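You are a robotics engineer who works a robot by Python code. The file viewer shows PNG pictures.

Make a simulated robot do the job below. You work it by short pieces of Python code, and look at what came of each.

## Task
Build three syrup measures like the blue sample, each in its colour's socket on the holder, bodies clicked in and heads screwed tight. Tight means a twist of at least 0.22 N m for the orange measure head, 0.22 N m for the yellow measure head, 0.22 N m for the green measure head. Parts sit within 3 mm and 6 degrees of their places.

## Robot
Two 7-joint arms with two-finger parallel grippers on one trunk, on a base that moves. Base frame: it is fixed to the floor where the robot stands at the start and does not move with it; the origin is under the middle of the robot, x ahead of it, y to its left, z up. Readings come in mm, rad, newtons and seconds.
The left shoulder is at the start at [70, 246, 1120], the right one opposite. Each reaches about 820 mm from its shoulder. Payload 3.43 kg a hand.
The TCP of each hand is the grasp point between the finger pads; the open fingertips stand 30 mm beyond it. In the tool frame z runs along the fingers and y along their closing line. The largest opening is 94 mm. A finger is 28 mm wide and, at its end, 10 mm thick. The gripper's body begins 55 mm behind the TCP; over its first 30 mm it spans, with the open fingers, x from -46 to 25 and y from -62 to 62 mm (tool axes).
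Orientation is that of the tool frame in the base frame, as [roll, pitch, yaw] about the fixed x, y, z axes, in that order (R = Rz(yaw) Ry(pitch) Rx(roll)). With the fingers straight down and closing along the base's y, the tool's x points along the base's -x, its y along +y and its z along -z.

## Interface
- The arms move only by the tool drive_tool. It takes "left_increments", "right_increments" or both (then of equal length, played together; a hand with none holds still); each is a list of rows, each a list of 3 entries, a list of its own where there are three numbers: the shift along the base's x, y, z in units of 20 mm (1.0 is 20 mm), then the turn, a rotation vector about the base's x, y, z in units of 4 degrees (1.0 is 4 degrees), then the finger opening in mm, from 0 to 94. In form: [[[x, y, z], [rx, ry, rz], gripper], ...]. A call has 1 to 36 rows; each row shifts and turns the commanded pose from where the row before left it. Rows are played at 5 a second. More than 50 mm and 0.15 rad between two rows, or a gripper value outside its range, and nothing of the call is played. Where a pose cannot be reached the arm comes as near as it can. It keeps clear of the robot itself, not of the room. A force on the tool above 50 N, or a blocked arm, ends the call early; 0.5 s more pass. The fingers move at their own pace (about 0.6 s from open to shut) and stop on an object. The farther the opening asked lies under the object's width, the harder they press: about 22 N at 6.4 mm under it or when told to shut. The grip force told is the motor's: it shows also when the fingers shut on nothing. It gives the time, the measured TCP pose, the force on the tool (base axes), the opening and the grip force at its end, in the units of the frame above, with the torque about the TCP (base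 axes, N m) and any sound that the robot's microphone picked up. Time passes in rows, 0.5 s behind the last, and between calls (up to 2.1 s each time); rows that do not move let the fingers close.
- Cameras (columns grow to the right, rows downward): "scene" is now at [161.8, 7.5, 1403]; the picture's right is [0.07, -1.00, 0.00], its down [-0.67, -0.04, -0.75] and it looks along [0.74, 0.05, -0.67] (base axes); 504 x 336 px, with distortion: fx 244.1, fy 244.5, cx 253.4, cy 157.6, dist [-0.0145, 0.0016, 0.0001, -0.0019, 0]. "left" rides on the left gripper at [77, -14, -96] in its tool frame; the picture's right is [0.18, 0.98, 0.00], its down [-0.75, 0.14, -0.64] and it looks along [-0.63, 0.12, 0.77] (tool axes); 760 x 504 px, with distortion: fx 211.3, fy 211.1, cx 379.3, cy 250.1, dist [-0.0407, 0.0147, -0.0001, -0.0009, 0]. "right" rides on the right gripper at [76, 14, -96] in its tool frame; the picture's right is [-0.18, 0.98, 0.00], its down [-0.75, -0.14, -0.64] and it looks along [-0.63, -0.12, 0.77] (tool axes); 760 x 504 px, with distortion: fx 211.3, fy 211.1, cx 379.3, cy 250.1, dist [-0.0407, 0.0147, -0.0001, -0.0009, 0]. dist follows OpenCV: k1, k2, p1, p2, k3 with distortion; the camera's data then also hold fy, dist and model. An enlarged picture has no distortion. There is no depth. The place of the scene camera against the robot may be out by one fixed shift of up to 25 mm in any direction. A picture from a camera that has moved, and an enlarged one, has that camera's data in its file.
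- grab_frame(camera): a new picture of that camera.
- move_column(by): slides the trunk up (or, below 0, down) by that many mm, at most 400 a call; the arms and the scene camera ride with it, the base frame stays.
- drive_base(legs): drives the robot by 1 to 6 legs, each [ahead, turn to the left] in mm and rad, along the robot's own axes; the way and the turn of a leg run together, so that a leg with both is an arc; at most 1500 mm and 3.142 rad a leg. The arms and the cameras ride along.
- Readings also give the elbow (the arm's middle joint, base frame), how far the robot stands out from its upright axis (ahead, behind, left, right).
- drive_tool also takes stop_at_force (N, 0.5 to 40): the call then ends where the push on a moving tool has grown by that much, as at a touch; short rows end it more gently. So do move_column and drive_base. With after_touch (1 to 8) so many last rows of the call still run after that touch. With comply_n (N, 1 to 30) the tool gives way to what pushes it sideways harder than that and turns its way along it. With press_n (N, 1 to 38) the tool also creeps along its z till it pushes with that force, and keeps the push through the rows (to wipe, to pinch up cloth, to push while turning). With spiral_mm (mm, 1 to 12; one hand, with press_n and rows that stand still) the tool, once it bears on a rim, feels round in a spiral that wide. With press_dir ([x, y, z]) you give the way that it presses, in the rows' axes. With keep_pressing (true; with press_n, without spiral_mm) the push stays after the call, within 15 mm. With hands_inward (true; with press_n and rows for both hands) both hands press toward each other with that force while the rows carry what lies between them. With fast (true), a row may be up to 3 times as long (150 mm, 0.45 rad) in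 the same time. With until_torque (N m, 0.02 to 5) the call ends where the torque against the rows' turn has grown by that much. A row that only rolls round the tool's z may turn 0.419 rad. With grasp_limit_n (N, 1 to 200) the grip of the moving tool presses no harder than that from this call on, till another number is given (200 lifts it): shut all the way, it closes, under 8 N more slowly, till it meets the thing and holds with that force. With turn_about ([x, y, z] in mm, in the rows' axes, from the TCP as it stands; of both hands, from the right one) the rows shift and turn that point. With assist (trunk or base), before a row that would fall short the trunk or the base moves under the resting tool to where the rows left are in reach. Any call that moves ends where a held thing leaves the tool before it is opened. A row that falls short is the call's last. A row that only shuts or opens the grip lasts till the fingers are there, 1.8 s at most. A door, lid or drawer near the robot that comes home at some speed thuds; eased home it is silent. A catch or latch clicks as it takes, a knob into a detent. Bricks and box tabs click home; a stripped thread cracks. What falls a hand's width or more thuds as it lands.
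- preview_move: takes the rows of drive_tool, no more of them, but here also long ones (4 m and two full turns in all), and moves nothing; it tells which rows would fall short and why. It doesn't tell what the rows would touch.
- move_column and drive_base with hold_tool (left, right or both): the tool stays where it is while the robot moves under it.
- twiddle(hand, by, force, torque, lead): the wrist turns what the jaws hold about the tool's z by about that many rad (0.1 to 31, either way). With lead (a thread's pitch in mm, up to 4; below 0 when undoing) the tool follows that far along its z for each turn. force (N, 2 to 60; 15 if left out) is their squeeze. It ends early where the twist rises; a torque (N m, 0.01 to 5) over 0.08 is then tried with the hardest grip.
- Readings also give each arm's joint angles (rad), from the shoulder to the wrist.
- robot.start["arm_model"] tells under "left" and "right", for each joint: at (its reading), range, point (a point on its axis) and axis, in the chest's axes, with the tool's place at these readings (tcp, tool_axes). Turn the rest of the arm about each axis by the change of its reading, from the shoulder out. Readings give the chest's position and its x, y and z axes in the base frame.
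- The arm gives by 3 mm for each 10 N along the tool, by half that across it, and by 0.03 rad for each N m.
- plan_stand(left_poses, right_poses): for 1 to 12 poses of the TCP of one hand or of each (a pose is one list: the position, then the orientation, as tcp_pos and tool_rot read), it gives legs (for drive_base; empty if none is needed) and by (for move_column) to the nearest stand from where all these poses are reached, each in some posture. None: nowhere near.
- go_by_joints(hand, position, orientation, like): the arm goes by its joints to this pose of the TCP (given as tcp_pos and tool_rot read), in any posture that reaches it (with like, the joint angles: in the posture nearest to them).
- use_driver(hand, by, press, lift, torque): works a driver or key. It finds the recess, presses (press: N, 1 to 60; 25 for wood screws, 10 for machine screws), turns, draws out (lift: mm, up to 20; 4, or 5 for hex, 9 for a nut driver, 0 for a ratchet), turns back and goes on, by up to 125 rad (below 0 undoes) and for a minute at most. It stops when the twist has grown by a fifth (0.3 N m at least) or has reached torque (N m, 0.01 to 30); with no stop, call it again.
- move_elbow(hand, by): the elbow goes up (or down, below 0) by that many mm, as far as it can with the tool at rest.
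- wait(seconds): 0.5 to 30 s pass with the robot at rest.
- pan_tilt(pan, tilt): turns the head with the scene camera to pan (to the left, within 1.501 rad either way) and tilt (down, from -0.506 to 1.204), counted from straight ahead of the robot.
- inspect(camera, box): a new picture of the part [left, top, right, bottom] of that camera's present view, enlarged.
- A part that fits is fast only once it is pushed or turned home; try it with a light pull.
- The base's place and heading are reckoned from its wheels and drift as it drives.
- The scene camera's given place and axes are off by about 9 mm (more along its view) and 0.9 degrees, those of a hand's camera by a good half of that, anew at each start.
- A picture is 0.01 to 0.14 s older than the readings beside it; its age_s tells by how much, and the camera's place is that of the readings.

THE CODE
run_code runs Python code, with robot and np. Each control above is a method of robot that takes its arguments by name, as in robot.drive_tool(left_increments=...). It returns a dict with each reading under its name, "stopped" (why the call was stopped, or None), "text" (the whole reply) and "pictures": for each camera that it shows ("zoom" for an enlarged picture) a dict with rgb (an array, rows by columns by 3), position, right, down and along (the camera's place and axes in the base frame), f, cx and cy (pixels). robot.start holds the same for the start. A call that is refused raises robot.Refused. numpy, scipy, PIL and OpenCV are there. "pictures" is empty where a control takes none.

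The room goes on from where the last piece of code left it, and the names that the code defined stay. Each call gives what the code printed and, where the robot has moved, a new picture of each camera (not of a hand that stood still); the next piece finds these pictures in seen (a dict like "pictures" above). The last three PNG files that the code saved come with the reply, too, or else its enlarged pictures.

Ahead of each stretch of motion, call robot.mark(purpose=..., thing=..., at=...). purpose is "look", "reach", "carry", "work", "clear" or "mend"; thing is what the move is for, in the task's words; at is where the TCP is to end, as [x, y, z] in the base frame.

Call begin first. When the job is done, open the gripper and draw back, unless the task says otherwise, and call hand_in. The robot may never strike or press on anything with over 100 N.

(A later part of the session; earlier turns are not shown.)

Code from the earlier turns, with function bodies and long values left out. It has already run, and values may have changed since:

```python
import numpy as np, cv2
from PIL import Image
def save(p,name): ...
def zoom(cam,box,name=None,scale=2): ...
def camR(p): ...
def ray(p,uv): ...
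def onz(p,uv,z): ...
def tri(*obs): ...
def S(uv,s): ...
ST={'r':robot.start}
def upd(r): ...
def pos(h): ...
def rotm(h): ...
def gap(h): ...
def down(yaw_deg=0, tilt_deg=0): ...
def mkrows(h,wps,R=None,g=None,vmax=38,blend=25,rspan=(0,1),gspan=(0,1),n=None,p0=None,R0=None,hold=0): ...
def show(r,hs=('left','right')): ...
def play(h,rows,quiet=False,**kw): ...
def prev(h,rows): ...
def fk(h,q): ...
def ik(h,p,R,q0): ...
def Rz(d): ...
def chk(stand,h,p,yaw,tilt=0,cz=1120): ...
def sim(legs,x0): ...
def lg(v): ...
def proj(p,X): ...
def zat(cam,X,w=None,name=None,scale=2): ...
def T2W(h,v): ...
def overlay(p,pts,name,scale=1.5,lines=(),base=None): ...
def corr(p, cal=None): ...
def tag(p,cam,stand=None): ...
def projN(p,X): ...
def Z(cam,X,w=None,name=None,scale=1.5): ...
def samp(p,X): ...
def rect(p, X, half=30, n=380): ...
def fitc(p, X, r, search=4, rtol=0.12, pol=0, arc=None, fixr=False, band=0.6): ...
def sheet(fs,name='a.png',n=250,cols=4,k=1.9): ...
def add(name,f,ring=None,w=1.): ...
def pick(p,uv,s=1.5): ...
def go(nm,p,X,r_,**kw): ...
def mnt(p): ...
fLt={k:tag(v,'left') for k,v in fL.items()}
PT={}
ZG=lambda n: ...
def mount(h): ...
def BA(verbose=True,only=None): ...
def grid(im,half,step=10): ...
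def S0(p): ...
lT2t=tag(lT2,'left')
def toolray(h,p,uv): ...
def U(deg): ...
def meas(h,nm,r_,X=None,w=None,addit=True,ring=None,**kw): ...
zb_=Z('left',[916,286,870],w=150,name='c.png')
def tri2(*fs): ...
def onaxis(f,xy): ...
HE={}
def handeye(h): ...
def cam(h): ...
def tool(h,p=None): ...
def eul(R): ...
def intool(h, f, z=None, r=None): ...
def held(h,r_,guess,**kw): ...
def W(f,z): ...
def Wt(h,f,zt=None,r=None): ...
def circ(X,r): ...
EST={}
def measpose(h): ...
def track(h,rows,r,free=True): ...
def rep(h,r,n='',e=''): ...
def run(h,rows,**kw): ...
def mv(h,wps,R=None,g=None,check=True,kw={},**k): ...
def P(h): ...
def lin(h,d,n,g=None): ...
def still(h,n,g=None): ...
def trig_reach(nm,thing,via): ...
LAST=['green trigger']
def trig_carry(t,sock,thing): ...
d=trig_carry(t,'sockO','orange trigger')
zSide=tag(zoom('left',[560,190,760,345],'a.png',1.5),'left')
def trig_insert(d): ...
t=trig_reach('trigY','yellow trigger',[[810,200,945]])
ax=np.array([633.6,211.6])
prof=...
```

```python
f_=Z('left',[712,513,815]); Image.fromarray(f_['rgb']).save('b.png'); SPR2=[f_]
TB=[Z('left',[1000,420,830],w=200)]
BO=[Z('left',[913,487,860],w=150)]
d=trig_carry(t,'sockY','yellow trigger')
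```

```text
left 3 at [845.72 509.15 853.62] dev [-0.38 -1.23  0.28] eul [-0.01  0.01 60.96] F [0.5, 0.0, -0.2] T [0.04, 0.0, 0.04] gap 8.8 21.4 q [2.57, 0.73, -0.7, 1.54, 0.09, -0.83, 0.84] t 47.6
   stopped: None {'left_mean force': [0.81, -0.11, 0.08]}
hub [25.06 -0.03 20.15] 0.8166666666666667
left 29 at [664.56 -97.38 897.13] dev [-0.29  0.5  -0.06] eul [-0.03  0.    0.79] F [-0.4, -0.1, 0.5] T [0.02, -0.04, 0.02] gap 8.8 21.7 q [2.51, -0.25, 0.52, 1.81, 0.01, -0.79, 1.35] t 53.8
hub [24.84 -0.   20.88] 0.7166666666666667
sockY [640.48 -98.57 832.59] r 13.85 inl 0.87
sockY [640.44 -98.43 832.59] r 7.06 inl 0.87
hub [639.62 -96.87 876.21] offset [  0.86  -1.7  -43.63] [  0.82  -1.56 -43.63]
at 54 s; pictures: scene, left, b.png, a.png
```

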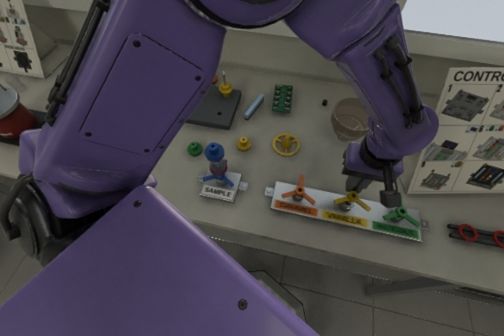

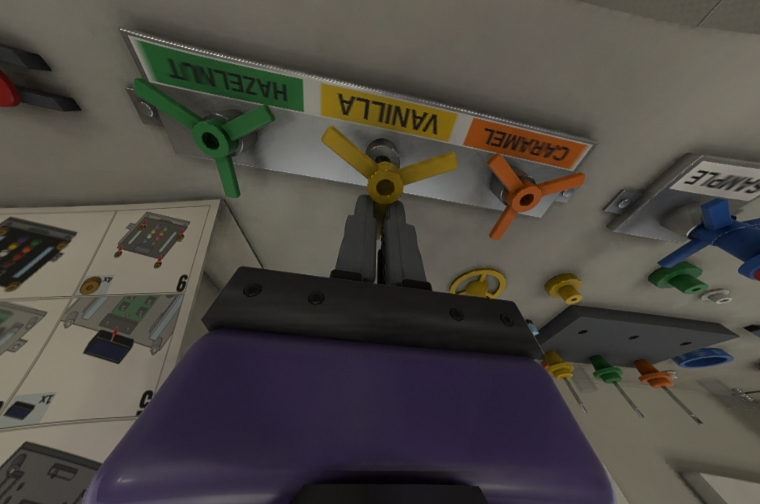

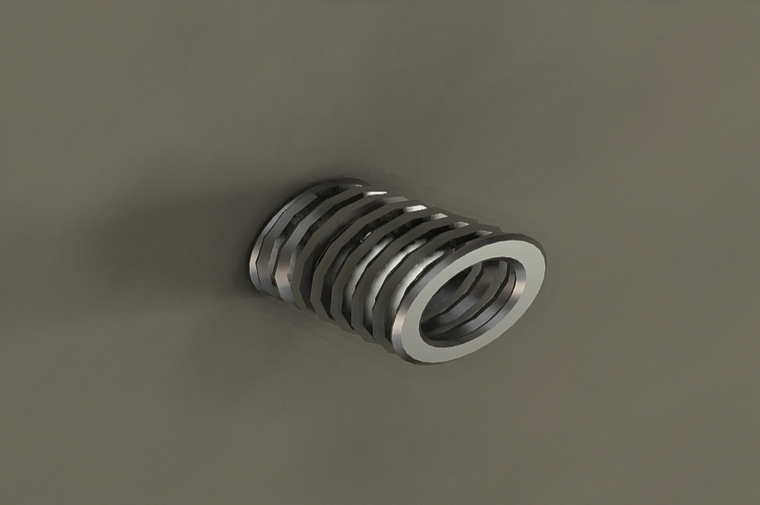

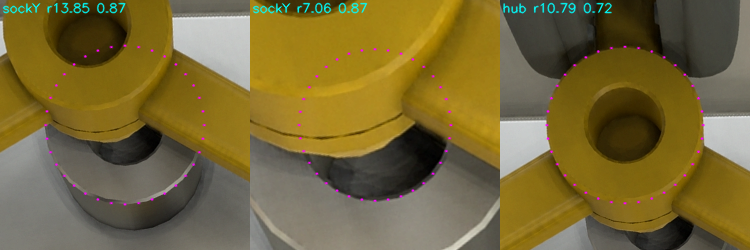

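```python
trig_insert(d+[0,.07,0])
zBod=Z('left',[912,386,860],w=130)
tY=np.array([838.0,286.8]); e1=U(.87)[:2]; e2=U(90.87)[:2]
BOD={k:tY+e1*75+e2*100*i for i,k in enumerate('YGO')}
prof=[(820.5,10),(847.7,21.5),(852.7,21.5),(862.5,12.5),(903,3),(912,2)]
cs=lambda:[circ(np.r_[BOD[k],z_],r_) for k in 'YGO' for z_,r_ in prof]
overlay(zBod,[],'a.png',1.5,cs()); overlay(corr(zb_),[],'b.png',1.5,cs()[:6]); overlay(corr(lT2t),[],'c.png',1.5,cs())
```

```text
left 10 at [665.58 -98.63 867.49] dev [0.15 0.39 3.49] eul [-0.04  0.02  0.74] F [0.7, 0.3, 1.0] T [0.04, 0.01, -0.02] gap 8.8 21.2 q [2.42, -0.25, 0.51, 1.78, -0.09, -0.74, 1.4] t 56.4
   stopped: stopped in row 10 (left hand): the force on the tool changed by as much as was asked; the commanded pose now lies on the row's line, as far along as the tool got {'stopped in row 10 (left hand)': "the force on the tool changed by as much as was asked; the commanded pose now lies on the row's line, as far along as the tool got"}
hub [24.94 -0.04 20.46] [640.8  -98.67 847.45]
at 56 s; pictures: scene, left, a.png, b.png, c.png
```

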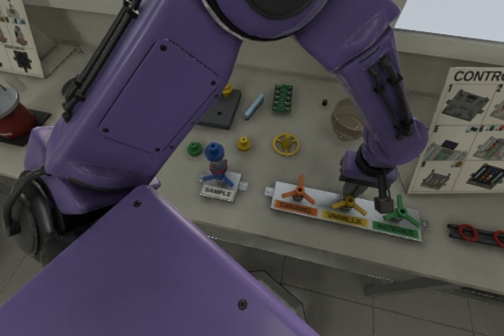

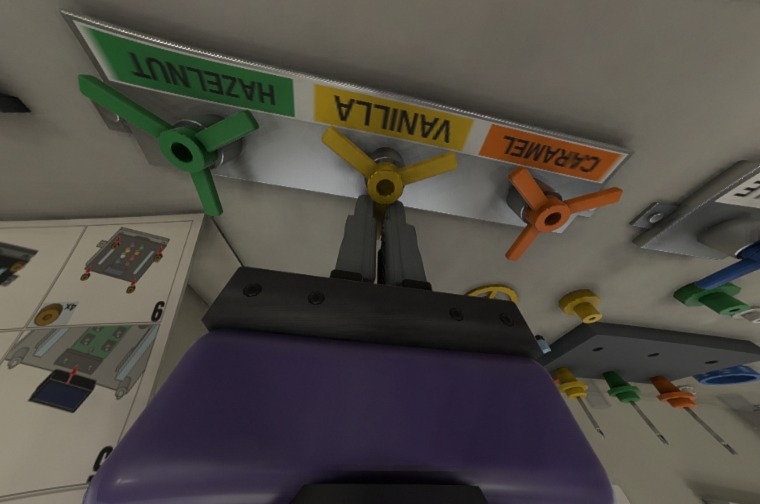

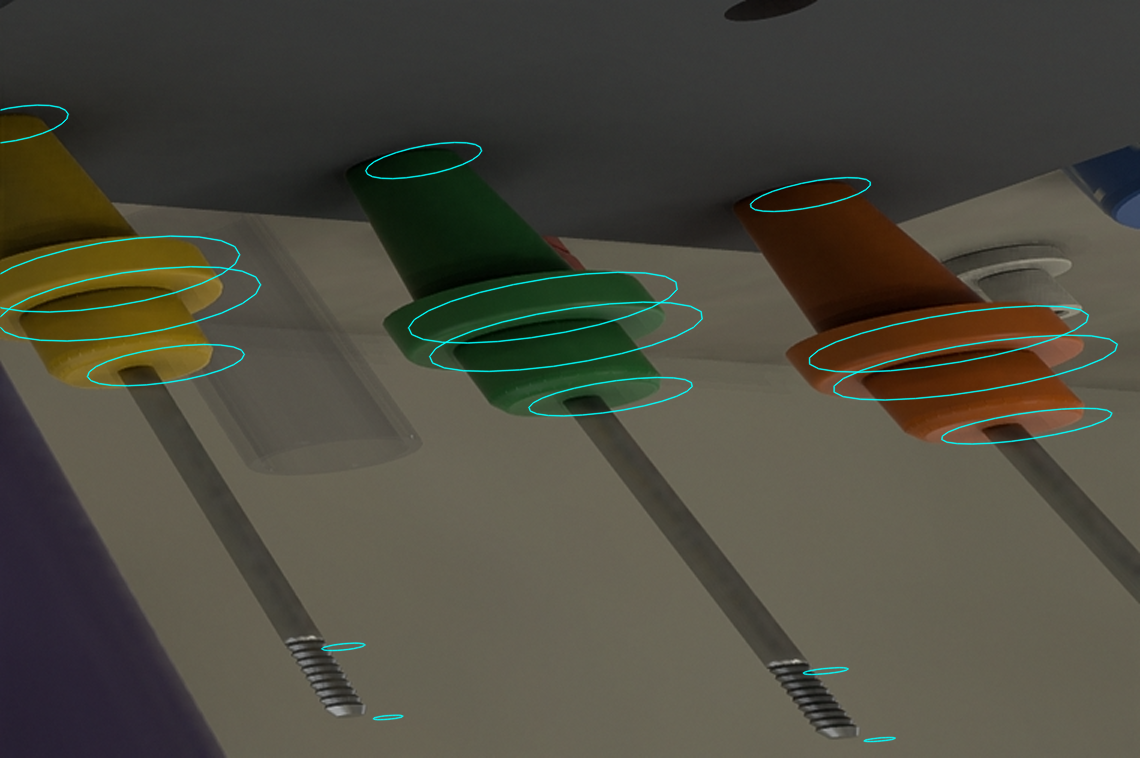

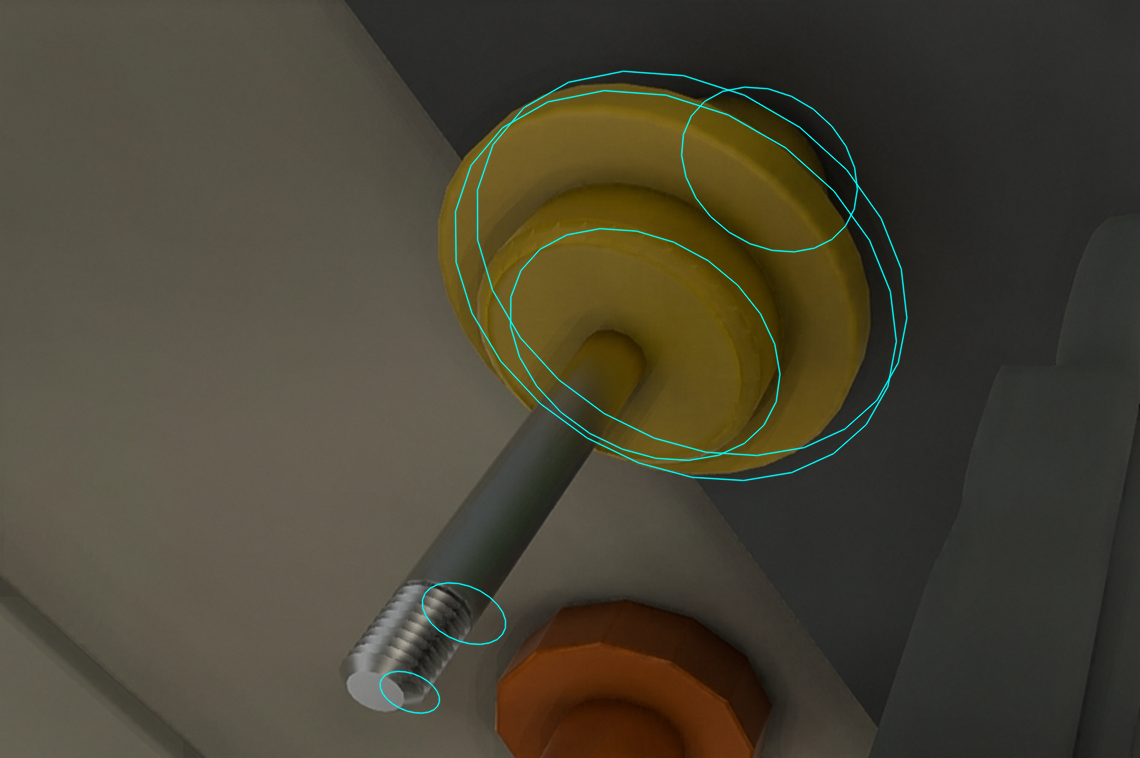

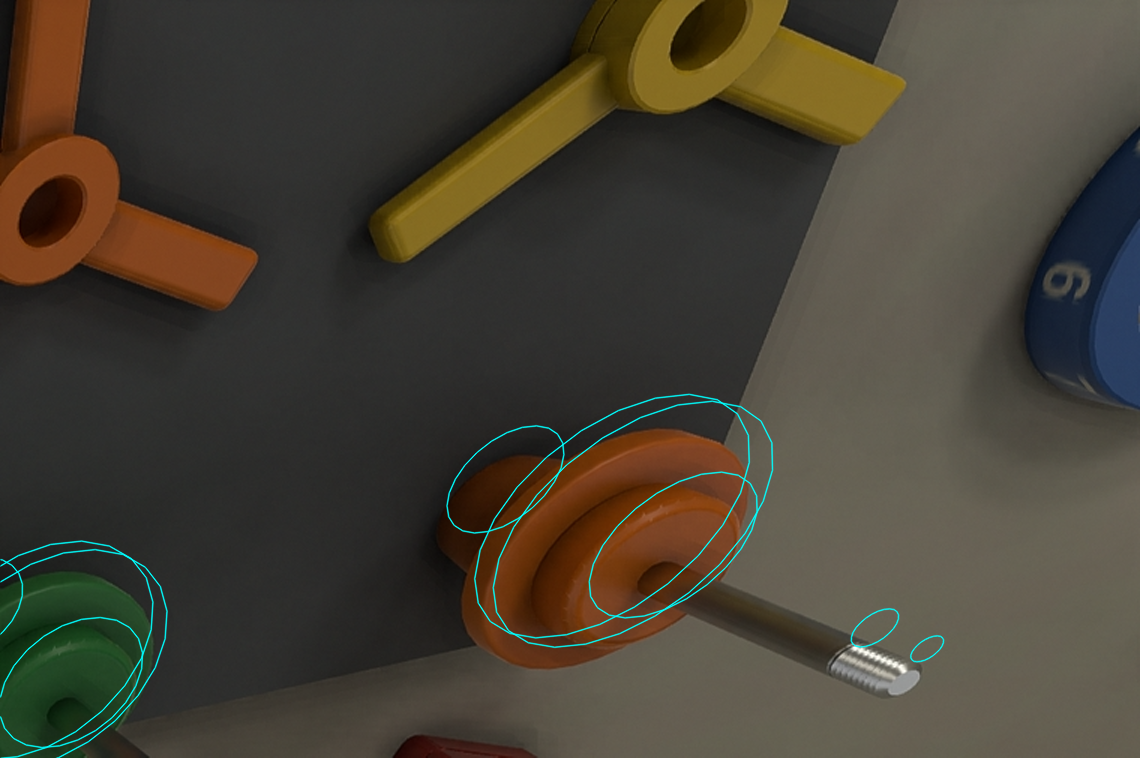

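```python
a=tri2(pick(zBod,(346,712)),pick(corr(zb_),(374,691))); b=tri2(pick(zBod,(838,733)),pick(corr(fLt[1]),(1043,80))); print(a,b)
print(tri2(pick(zBod,(137,372)),pick(corr(zb_),(606,362))),tri2(pick(zBod,(1003,431)),pick(corr(lT2t),(660,582))))
BOD={k:tY+e1*80+e2*100*i for i,k in enumerate('YGO')}; print(BOD)
p=P('left')
robot.mark(purpose='clear',thing='yellow trigger',at=(p+[0,0,50]).tolist())
run('left',still('left',1,24))
g=np.r_[BOD['G'],886]
robot.mark(purpose='reach',thing='green body',at=g.tolist())
mv('left',[p+[0,0,85],[810,200,955],g+[-15,0,70],g],down(.87),46,blend=55,gspan=(.3,1))
z=Z('left',T2W('left',[0,0,15]),w=170,name='b.png')
```

```text
(array([918.39, 287.9 , 910.17]), [0.9, 0.9], []) (array([916.52, 387.21, 910.65]), [0.18, 0.18], [])
(array([918.26, 287.81, 862.01]), [0.49, 0.49], []) (array([915.62, 489.08, 862.22]), [1.03, 1.03], [])
{'Y': array([917.99, 288.01]), 'G': array([916.47, 388.  ]), 'O': array([914.95, 487.99])}
left 1 at [665.58 -98.71 867.44] dev [ 0.01 -0.2  -0.14] eul [-0.05  0.04  0.7 ] F [0.5, -0.5, -0.3] T [-0.02, 0.02, -0.02] gap 24.1 0.0 q [2.42, -0.25, 0.51, 1.78, -0.09, -0.74, 1.4] t 57.0
   stopped: None {'left_mean force': [0.23, -0.09, 0.59]}
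left 26 at [916.65 388.19 886.31] dev [0.45 0.48 0.79] eul [-0.05  0.03  0.95] F [0.5, 0.1, 0.0] T [0.04, -0.02, 0.0] gap 45.9 0.0 q [2.55, 0.87, -0.17, 1.45, -0.41, -1.11, 0.49] t 62.6
at 63 s; pictures: scene, left, b.png
```

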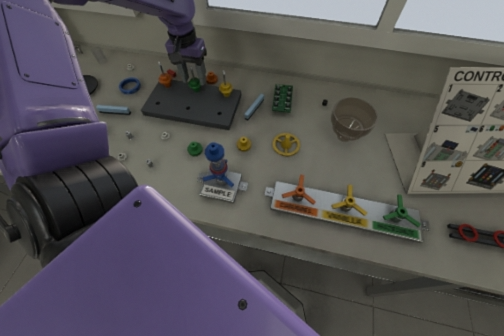

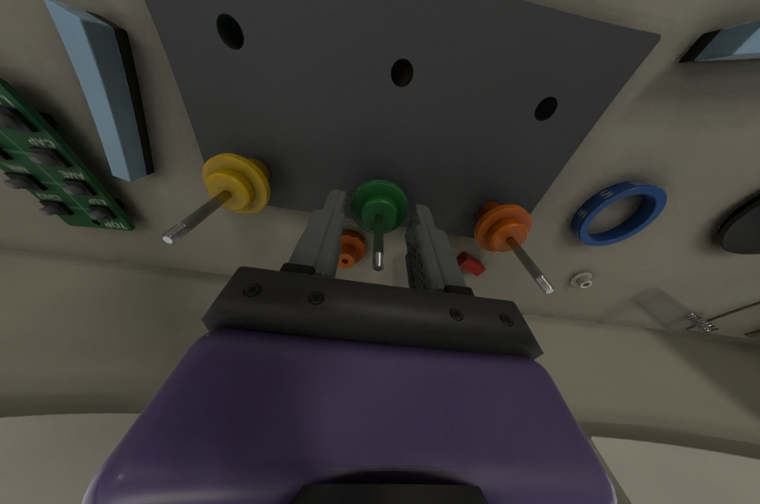

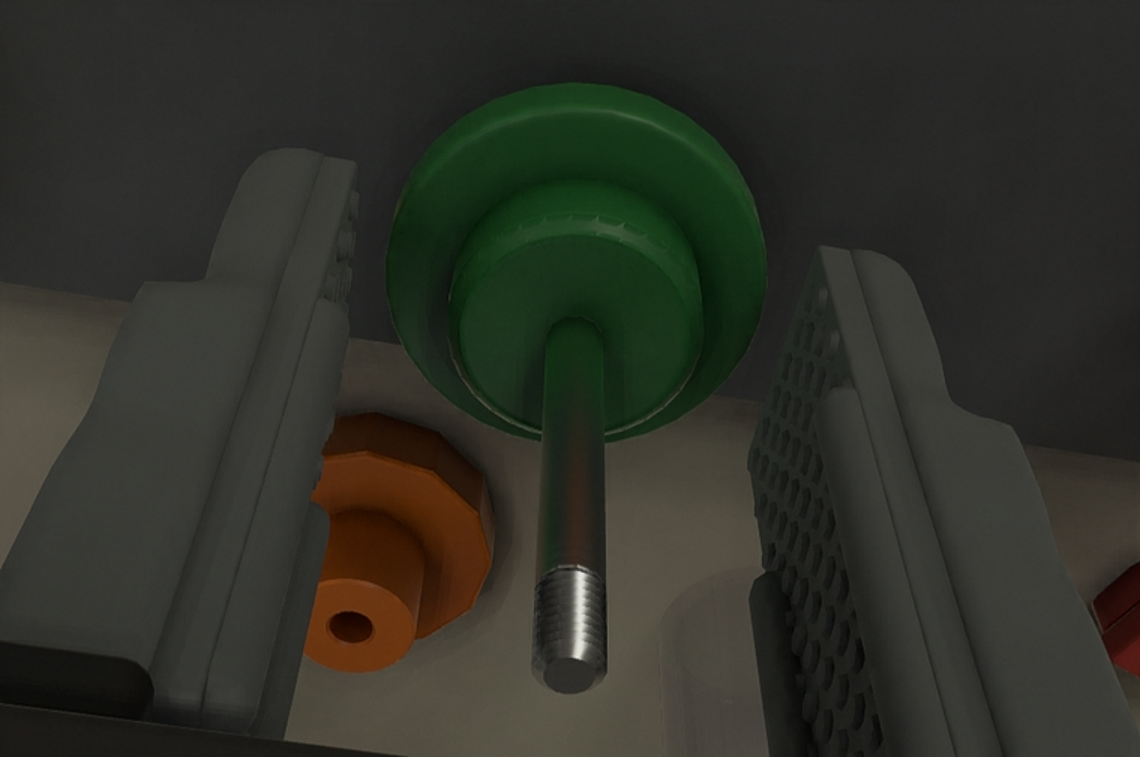

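```python
def Tpic(p):
    # same picture, with its camera given in an upright frame that rides on the tool (origin TCP, x forward, y left, z up)
    h=p['cam']; o,R=HE[h]; F=np.diag([-1.,1,-1]); q=dict(p); q['position']=F@o; q['right'],q['down'],q['along']=(F@R).T; return q
def ZT(h,X,w=None,name=None):
    p,R=tool(h); return Tpic(Z(h,p+R@(np.array(X,float)*[-1,1,-1]),w,name))
def body_in_hand(zt_):   # zt_: z of flange top in the upright tool frame
    q=ZT('left',[0,0,zt_+15],w=150)
    a=fitc(q,[0,0,zt_-5],21.3,search=3,arc=(125,235),fixr=True)
    b=fitc(q,[0,0,zt_],21.3,search=3,arc=(-65,65),fixr=True)
    c=fitc(q,[a['X'][0],a['X'][1],zt_+58],1.85,search=2.5,rtol=.1,band=.3)
    print('flange low',a['X'],a['inl'],'flange far',b['X'],b['inl'],'tip',c['X'],round(c['r'],2),c['inl'])
    return [('low',a),('far',b),('tip',c)]
fs=body_in_hand(852.7-P('left')[2]); q=fs[0][1]['p']
a=fitc(q,fs[0][1]['X'],21.3,search=1,arc=(100,260),rtol=.05); print(a['X'],a['r']); fs.append(('free',a))
sheet(fs,n=280,k=1.3)
TB.append(Z('left',[1000,425,850],w=150)); hO=meas('left','headO',3.3,pol=1,search=4); d3=meas('left','disc3',3.5,pol=1,search=5)
zFar=Z('left',[1015,850,820],w=127,name='b.png')
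```

```text
flange low [ -1.24   0.2  -38.61] 0.625 flange far [ -3.05   0.96 -33.61] 0.44166666666666665 tip [-1.65  0.28 24.39] 1.92 0.8666666666666667
[ -2.24   0.36 -38.61] 20.34994645012434
headO [995.6  369.68 826.51] r 3.34 inl 1.00
disc3 [987.49 677.27 809.46] r 3.48 inl 0.94
at 63 s; pictures: a.png, b.png
```

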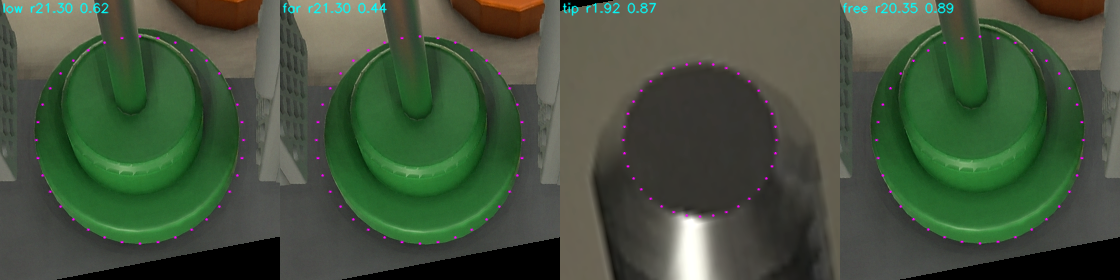

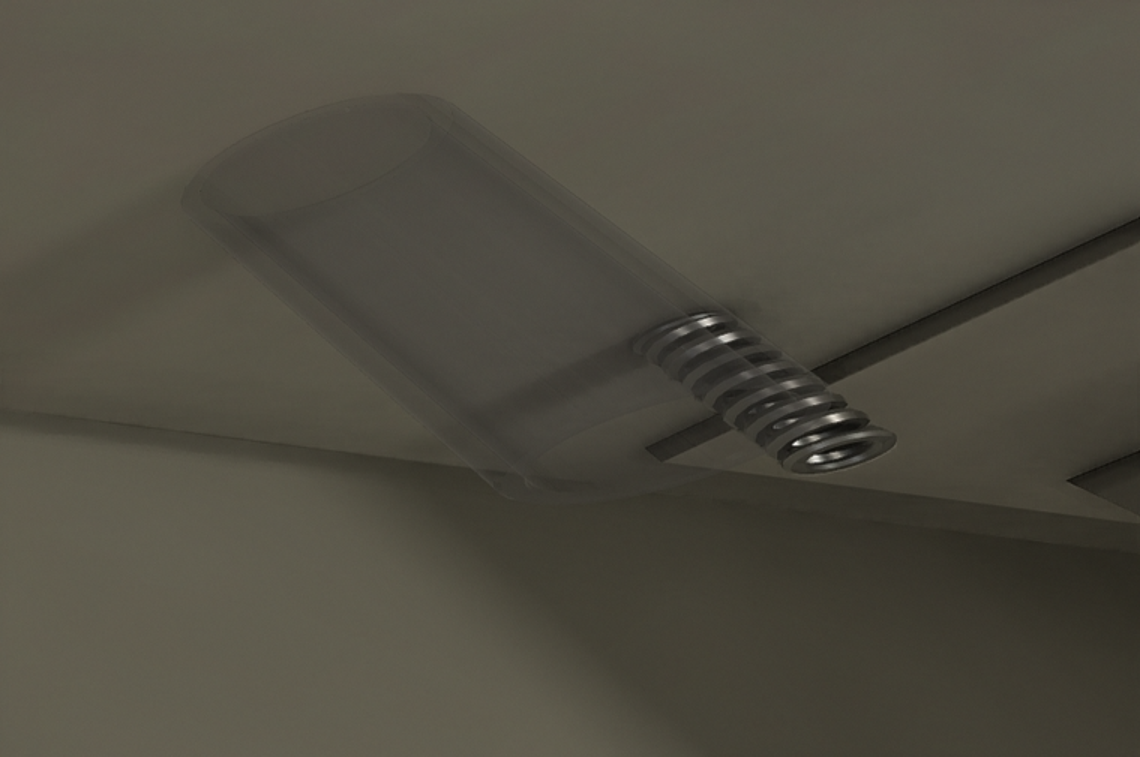

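```python
def body_in_hand(zt_,xy=(0,0)):
    q=ZT('left',[0,0,zt_+15],w=150)
    a=fitc(q,[xy[0],xy[1],zt_-5],20.6,search=3,arc=(125,235),fixr=True)
    c=fitc(q,[a['X'][0],a['X'][1],zt_+58],1.9,search=2.5,rtol=.06,band=.3)
    print('flange low',a['X'],round(a['inl'],2),'tip',c['X'],round(c['r'],2),round(c['inl'],2))
    return a,c
def body_carry(off,k,thing):
    R=Rz(.87); dz=883.5-P('left')[2]
    run('left',lin('left',R@[off[0],off[1],0]+[0,0,dz],2)+still('left',2,0))
    zt_=852.7-P('left')[2]; a,c=body_in_hand(zt_)
    p=P('left'); tg=PT['sock'+k].copy(); tg[2]=940
    robot.mark(purpose='carry',thing=thing,at=[tg[0],tg[1],910])
    mv('left',[p+[0,0,85],[805,215,968],tg+[10,25,28],tg],down(.87),blend=50)
    a2,c2=body_in_hand(zt_)
    hb=meas('left','hub',5.15,X=np.r_[PT['sock'+k][:2],846.6],arc=(105,255),addit=False,search=3,fixr=True)
    ho=meas('left','hub',10.85,X=np.r_[PT['sock'+k][:2],846.6],arc=(115,245),addit=False,search=3,fixr=True)
    sheet([('low',a2),('tip',c2),hb,ho],n=250,k=1.5)
    pt,Rt=tool('left'); w=pt+Rt@(a2['X']*[-1,1,-1]); print('flange low world',w,'offset',hb[1]['X']-w,ho[1]['X']-w)
    return hb[1]['X']-w,zt_
d,zt_=body_carry((-1.8,.3),'G','green body')
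zs_=Z('scene',P('left')-[0,0,65],name='b.png',scale=2)
```

```text
left 4 at [914.79 388.51 883.67] dev [-0.14  0.1   0.44] eul [-0.06  0.05  1.01] F [0.1, 1.0, 0.1] T [0.04, -0.05, -0.02] gap 25.6 21.7 q [2.55, 0.87, -0.18, 1.46, -0.42, -1.1, 0.49] t 63.7
   stopped: None {'left_mean force': [0.58, 0.51, 0.32]}
flange low [ -0.1   -0.25 -35.97] 0.98 tip [-2.59 -1.56 27.03] 2.0 0.4
left 28 at [ 641.95 -212.38  940.37] dev [0.36 0.86 0.93] eul [-0.07  0.02  0.79] F [-0.3, 0.0, -1.4] T [0.0, 0.01, 0.03] gap 25.6 22.1 q [2.27, -0.28, 0.79, 1.36, -0.18, -1.2, 1.78] t 69.8
flange low [  0.04  -0.25 -35.97] 0.68 tip [-2.2  -1.62 27.03] 1.92 0.44
hub [ 642.47 -213.43  846.6 ] r 5.15 inl 1.00
hub [ 642.34 -213.4   846.6 ] r 10.85 inl 0.77
flange low world [ 642.09 -212.86  904.29] offset [  0.38  -0.57 -57.69] [  0.25  -0.54 -57.69]
at 70 s; pictures: scene, left, a.png, b.png
```

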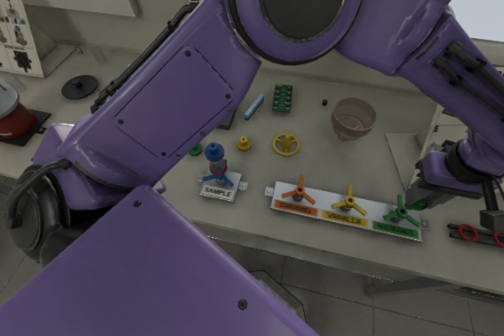

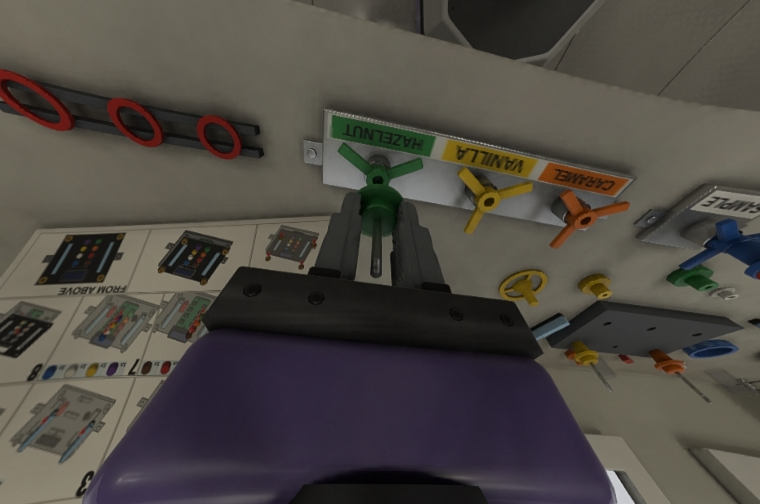

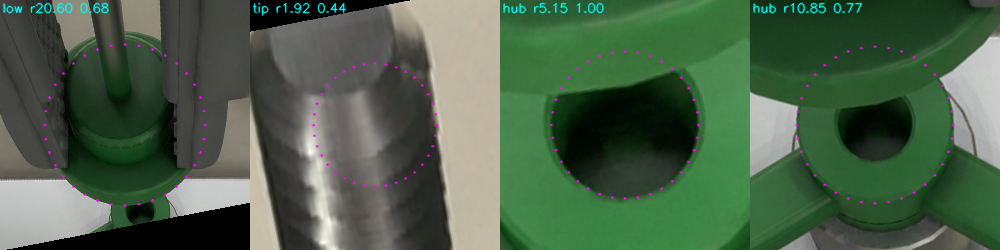

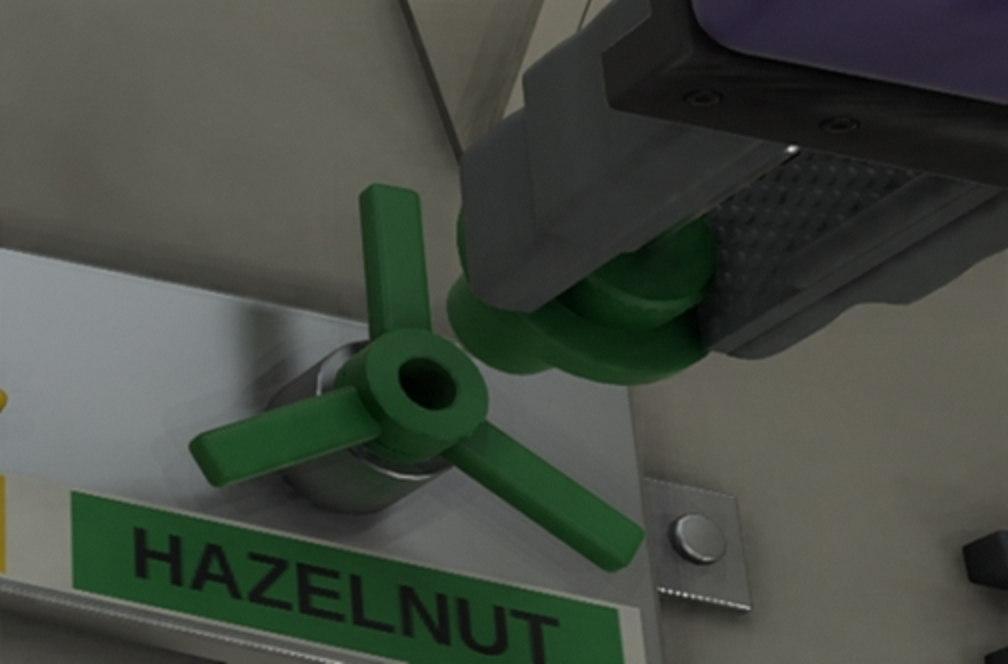

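```python
def tipfit(q,X,search=1.6):
    best=None
    for dx in(-1.2,0,1.2):
        c=fitc(q,np.array(X)+[dx,0,0],1.9,search=search,fixr=True,band=.25,arc=(-100,100))
        if best is None or c['inl']>best['inl']: best=c
    return best
q=ZT('left',[0,0,zt_+45])
c=fitc(q,[.6,-.3,zt_+58],1.9,search=.7,fixr=True,band=.25); print(c['X'],c['inl'])
c2=tipfit(q,[0,-.3,zt_+58]); print(c2['X'],c2['inl'])
sheet([('a',c),('b',c2)],n=300,k=2.5)
```

```text
[ 0.59 -0.25 27.03] 0.875
[ 0.62 -0.28 27.03] 0.9166666666666666
at 70 s; pictures: a.png
```

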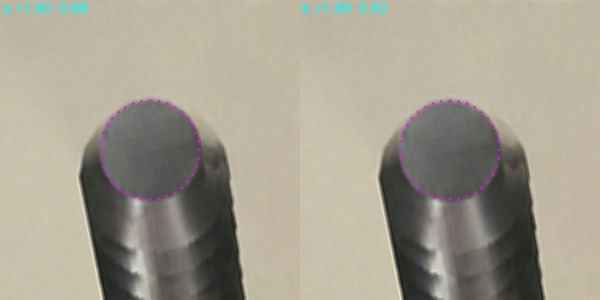

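```python
z0=P('left')[2]
robot.mark(purpose='carry',thing='green body',at=[642,-213,910])
r=run('left',lin('left',[d[0]+.05,d[1],-10],2)+lin('left',[0,0,-8],2)+lin('left',[0,0,-15],8),stop_at_force=6)
print('went',z0-P('left')[2]); print(r['text'][-600:])
z=Z('left',T2W('left',[0,0,35]),w=150,name='b.png')
```

```text
left 12 at [ 641.66 -212.39  912.1 ] dev [-0.72  0.56  4.72] eul [-0.11  0.09  0.74] F [0.3, -0.2, 0.1] T [-0.02, 0.04, 0.02] gap 25.6 22.1 q [2.19, -0.28, 0.8, 1.35, -0.27, -1.17, 1.81] t 72.8
   stopped: stopped in row 12 (left hand): the force on the tool changed by as much as was asked; the commanded pose now lies on the row's line, as far along as the tool got {'heard': 'snap', 'stopped in row 12 (left hand)': "the force on the tool changed by as much as was asked; the commanded pose now lies on the row's line, as far along as the tool got"}
went 28.276820369825828
, 0.379, 1.834, -0.311, -1.566, 2.039]
right_elbow: [241.6, -385.3, 1330.9]
left joints allow a turn about the tool's z of: [5.585, -0.175]
trunk travel left (down, up): [-701.0, 139.0]
robot x, y, heading: [258.0, 70.6, -0.423]
stands out: [532.0, 272.0, 313.0, 500.0]
chest position: [261.7, 71.9, 1120.8]
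chest axes: [[0.9112, -0.4119, -0.0001], [0.4119, 0.9112, 0.0002], [0.0, -0.0002, 1.0]]
head pan, tilt: [0.679, 1.021]
heard: snap
stopped in row 12 (left hand): the force on the tool changed by as much as was asked; the commanded pose now lies on the row's line, as far along as the tool got
at 73 s; pictures: scene, left, b.png
```

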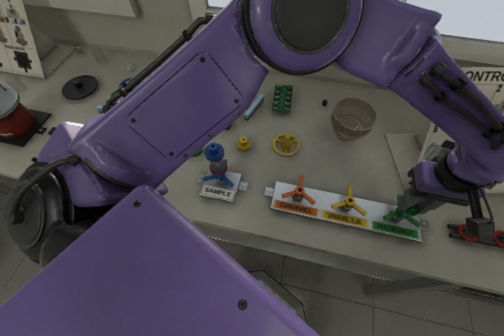

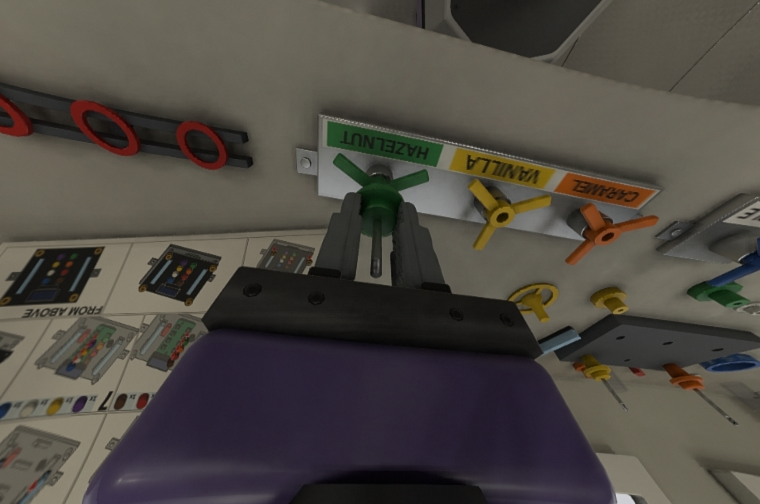

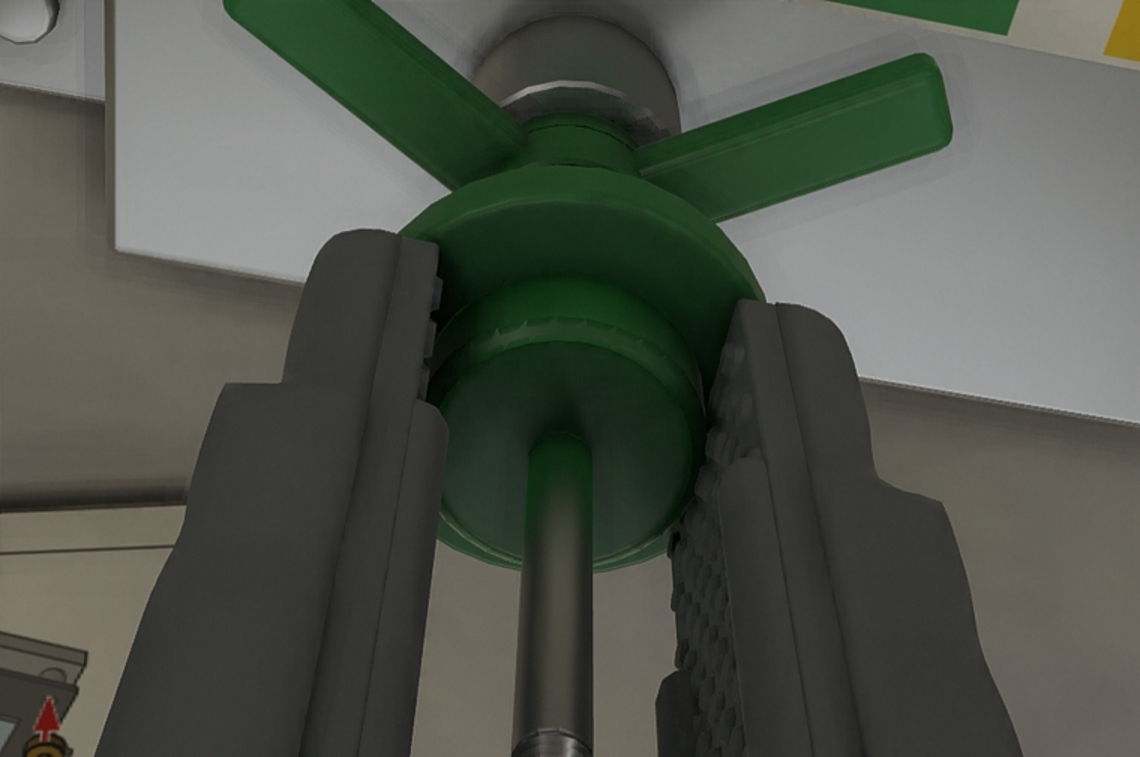

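```python
def armfit(q,z_):
    # picture of the two front arms: mean of rectified coloured pixels
    im=rect(q,[0,0,z_],55,440).astype(int); return im
robot.mark(purpose='work',thing='green body',at=[642,-213,909])
qa=ZT('left',[-15,0,-66],w=127)
r=run('left',lin('left',[0,0,-7],5),stop_at_force=16)
qb=ZT('left',[-15,0,-66],w=127); zb0=P('left')[2]
r=run('left',lin('left',[0,0,3.5],3),stop_at_force=5)
qc=ZT('left',[-15,0,-66],w=127)
Image.fromarray(np.hstack([grid(rect(q,[-10,0,-66],45,380),45) for q in (qa,qb,qc)])).save('a.png')
```

```text
left 5 at [ 640.83 -212.35  912.28] dev [-0.83  0.04  7.18] eul [-0.25  0.06  0.71] F [0.9, -0.5, 15.9] T [0.04, -0.01, 0.0] gap 25.6 22.3 q [2.16, -0.25, 0.83, 1.35, -0.34, -1.19, 1.85] t 74.2
left 3 at [ 641.15 -212.62  914.25] dev [ 0.79 -0.67 -3.81] eul [-0.28  0.11  0.7 ] F [-2.2, 0.1, 9.1] T [0.06, 0.05, 0.0] gap 25.6 21.6 q [2.16, -0.25, 0.84, 1.35, -0.33, -1.19, 1.85] t 74.9
at 75 s; pictures: scene, a.png
```

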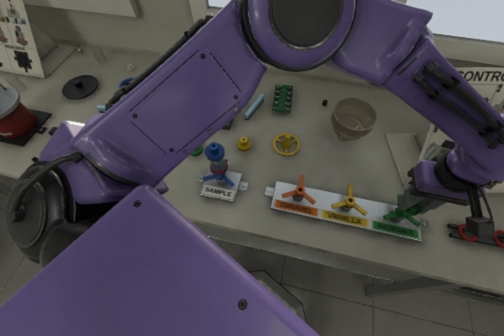

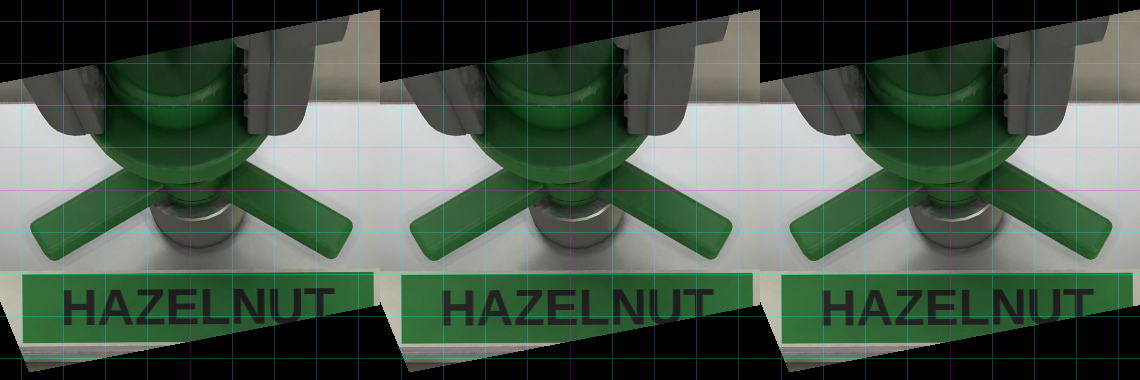

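```python
r=run('left',lin('left',[0,0,8],4)+still('left',2))
qd=ZT('left',[-15,0,-66],w=127)
Image.fromarray(np.hstack([grid(rect(q,[-10,0,-66],45,500),45) for q in (qb,qd)])).save('a.png')
```

```text
left 6 at [ 642.52 -212.61  915.56] dev [ 1.37  0.   -6.7 ] eul [-0.28  0.16  0.67] F [-2.0, 0.7, -1.0] T [0.03, 0.1, 0.0] gap 25.6 22.2 q [2.17, -0.25, 0.84, 1.35, -0.32, -1.2, 1.85] t 76.2
   stopped: None {'left_mean force': [-1.2, 0.2, -1.02]}
at 76 s; pictures: scene, left, a.png
```

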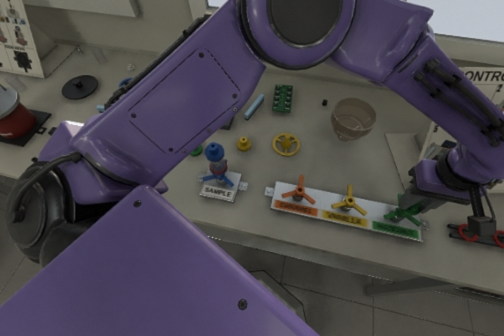

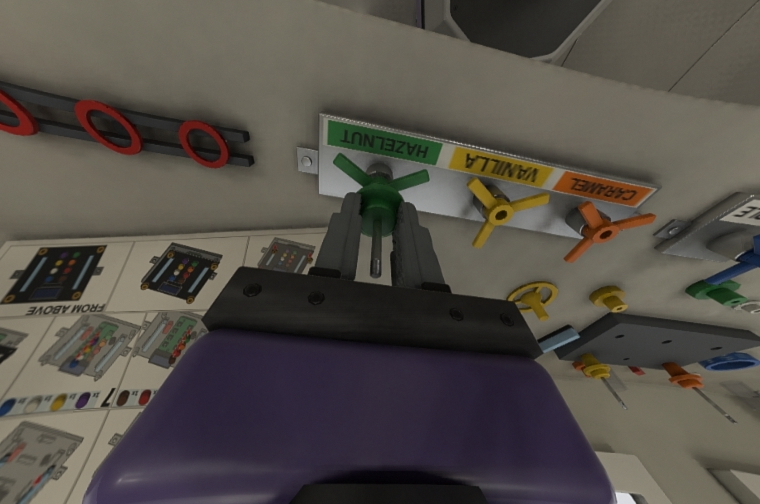

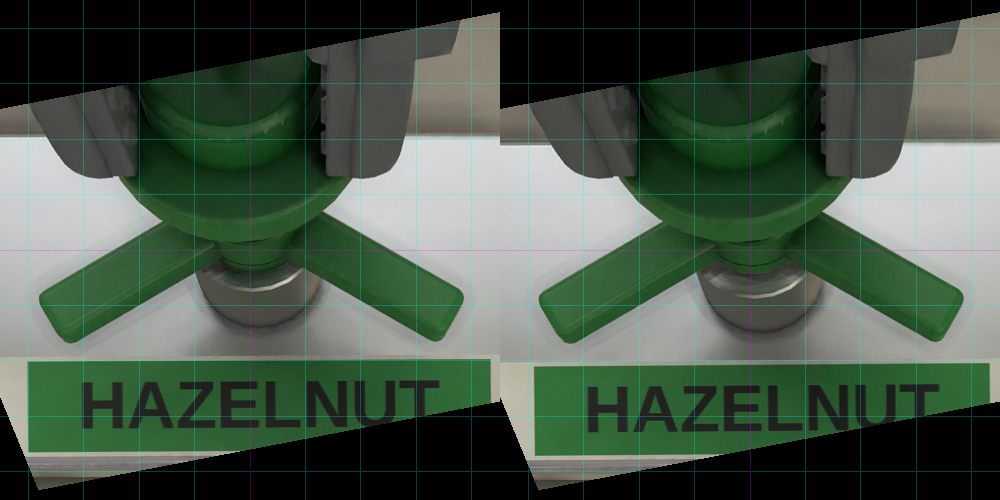

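```python
def body_reach(k,thing,dn):
    robot.mark(purpose='clear',thing=LAST[0],at=(P('left')+[0,0,60]).tolist())
    run('left',lin('left',[0,0,dn],2)+still('left',1,46))
    p=P('left'); g=np.r_[BOD[k]+[-1.,.2],885.5]
    robot.mark(purpose='reach',thing=thing,at=g.tolist()); LAST[0]=thing
    mv('left',[p+[0,0,95],[810,200,985],g+[-15,0,75],g],down(.87),46,blend=45)
    a,c=body_in_hand(852.7-P('left')[2]); return a['X']
def body_in_hand(zt_,xy=(0,0)):
    q=ZT('left',[0,0,zt_+15],w=150)
    a=fitc(q,[xy[0],xy[1],zt_-5],20.6,search=3.5,arc=(125,235),fixr=True)
    c=tipfit(q,[a['X'][0]+.4,a['X'][1],zt_+58],1.2)
    print('flange low',a['X'],round(a['inl'],2),'tip',c['X'],round(c['inl'],2))
    return a,c
LAST[0]='green body'
off=body_reach('Y','yellow body',-3.3)
zs_=Z('scene',PT['sockG']+[0,0,45],name='b.png',scale=2)
```

```text
left 3 at [ 642.33 -212.91  912.17] dev [-0.47 -0.75 -0.22] eul [-0.21  0.08  0.67] F [0.0, 0.2, -0.5] T [-0.02, -0.01, 0.01] gap 45.9 0.0 q [2.17, -0.26, 0.83, 1.35, -0.33, -1.19, 1.85] t 77.1
left 28 at [917.06 288.05 885.66] dev [ 0.17 -0.42  0.4 ] eul [0.01 0.01 0.93] F [-0.3, 0.0, -0.4] T [-0.01, 0.01, 0.01] gap 45.9 0.1 q [2.36, 1.02, 0.34, 1.53, -0.75, -1.31, 0.96] t 83.1
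flange low [  0.61   1.68 -37.96] 1.0 tip [-0.31  2.64 25.04] 0.36
at 83 s; pictures: scene, left, b.png
```

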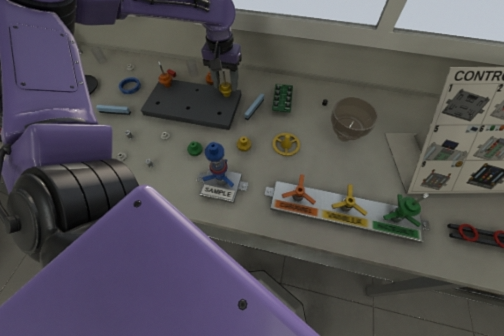

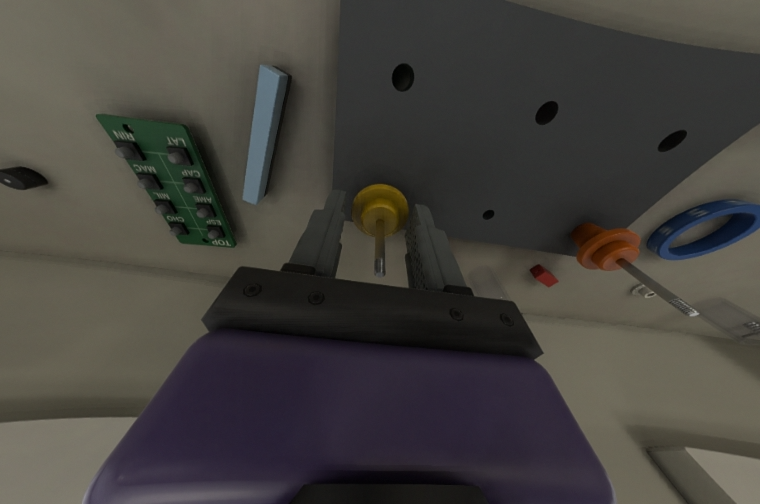

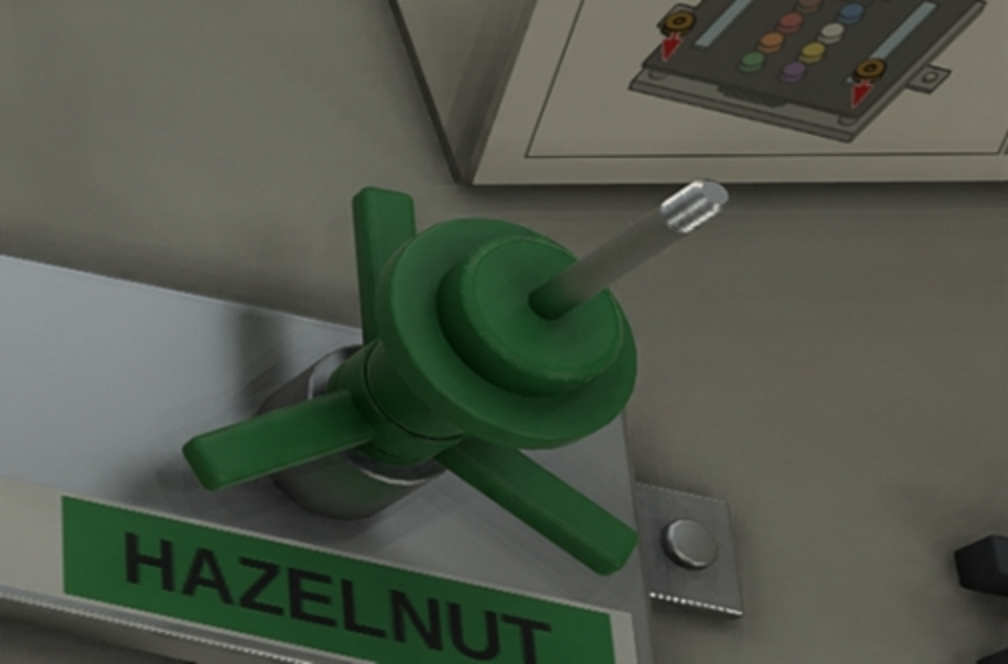

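```python
print(ST['r']['left_elbow'])
TB.append(Z('left',[1000,425,830],w=150))
d,zt_=body_carry(off[:2],'Y','yellow body')
print(ST['r']['left_elbow'])
```

```text
[645.4, 429.2, 1216.0]
left 4 at [917.31 289.73 883.94] dev [-0.85 -0.03  1.11] eul [0.04 0.   0.95] F [-0.2, 1.5, 1.4] T [0.05, 0.01, 0.02] gap 25.9 21.8 q [2.36, 1.02, 0.34, 1.53, -0.76, -1.31, 0.96] t 84.2
   stopped: None {'left_mean force': [0.17, 0.34, 1.08]}
flange low [  0.75  -0.2  -36.24] 1.0 tip [-1.43 -1.48 26.76] 0.43
left 22 at [640.33 -97.94 940.18] dev [1.77 0.07 0.46] eul [-0.    0.01  0.93] F [0.0, 0.2, -0.7] T [-0.01, -0.02, 0.02] gap 25.9 22.6 q [2.37, 0.1, 0.84, 1.86, -0.5, -1.09, 1.91] t 89.0
flange low [  0.9   -0.2  -36.24] 0.91 tip [-0.66 -1.43 26.76] 0.5
hub [639.21 -98.36 846.6 ] r 5.15 inl 1.00
hub [639.09 -98.35 846.6 ] r 10.85 inl 0.96
flange low world [641.68 -98.11 903.47] offset [ -2.47  -0.25 -56.87] [ -2.6   -0.24 -56.87]
[626.7, 181.9, 1313.6]
at 89 s; pictures: scene, left, a.png
```

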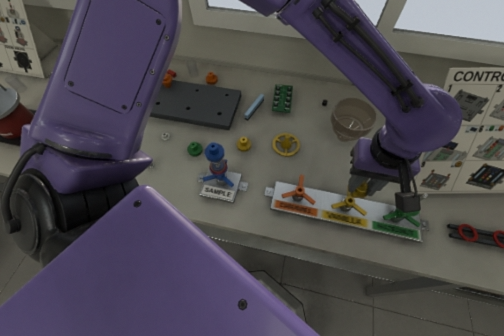

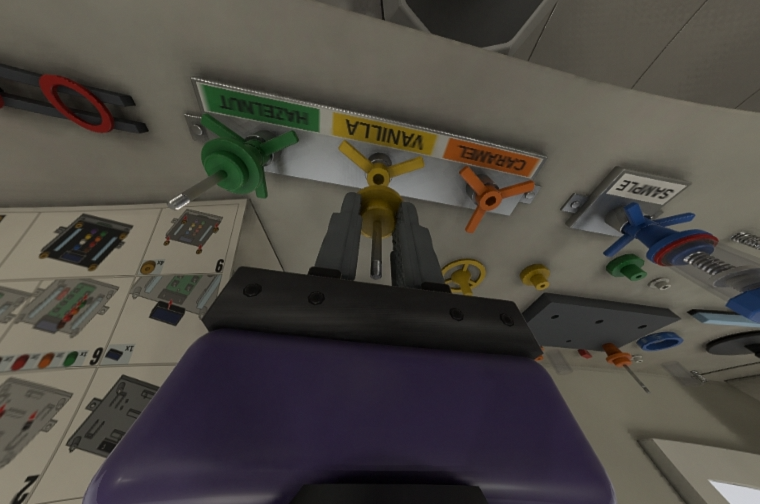

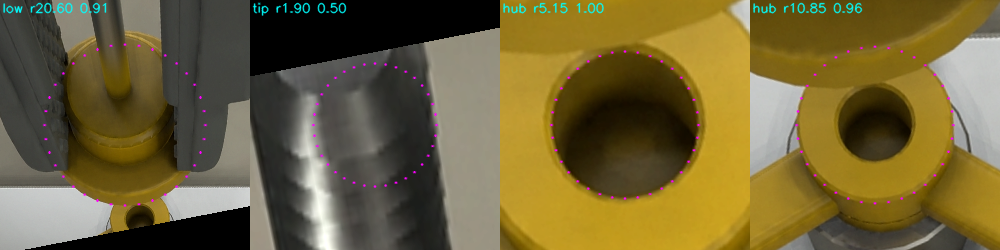

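```python
def body_in_hand(zt_,xy=(0,0)):
    q=ZT('left',[0,0,zt_])
    a=fitc(q,[xy[0],xy[1],zt_-5],20.6,search=3.5,arc=(125,235),fixr=True)
    q=ZT('left',[0,0,zt_+52])
    c=tipfit(q,[a['X'][0]+.6,a['X'][1],zt_+58],1.)
    print('flange low',a['X'],round(a['inl'],2),'tip',c['X'],round(c['inl'],2))
    return a,c
a,c=body_in_hand(zt_); sheet([('a',a),('c',c)],n=250,k=1.6)
```

```text
flange low [  0.91  -0.18 -36.24] 0.89 tip [ 2.19  0.01 26.76] 0.93
at 89 s; pictures: a.png
```

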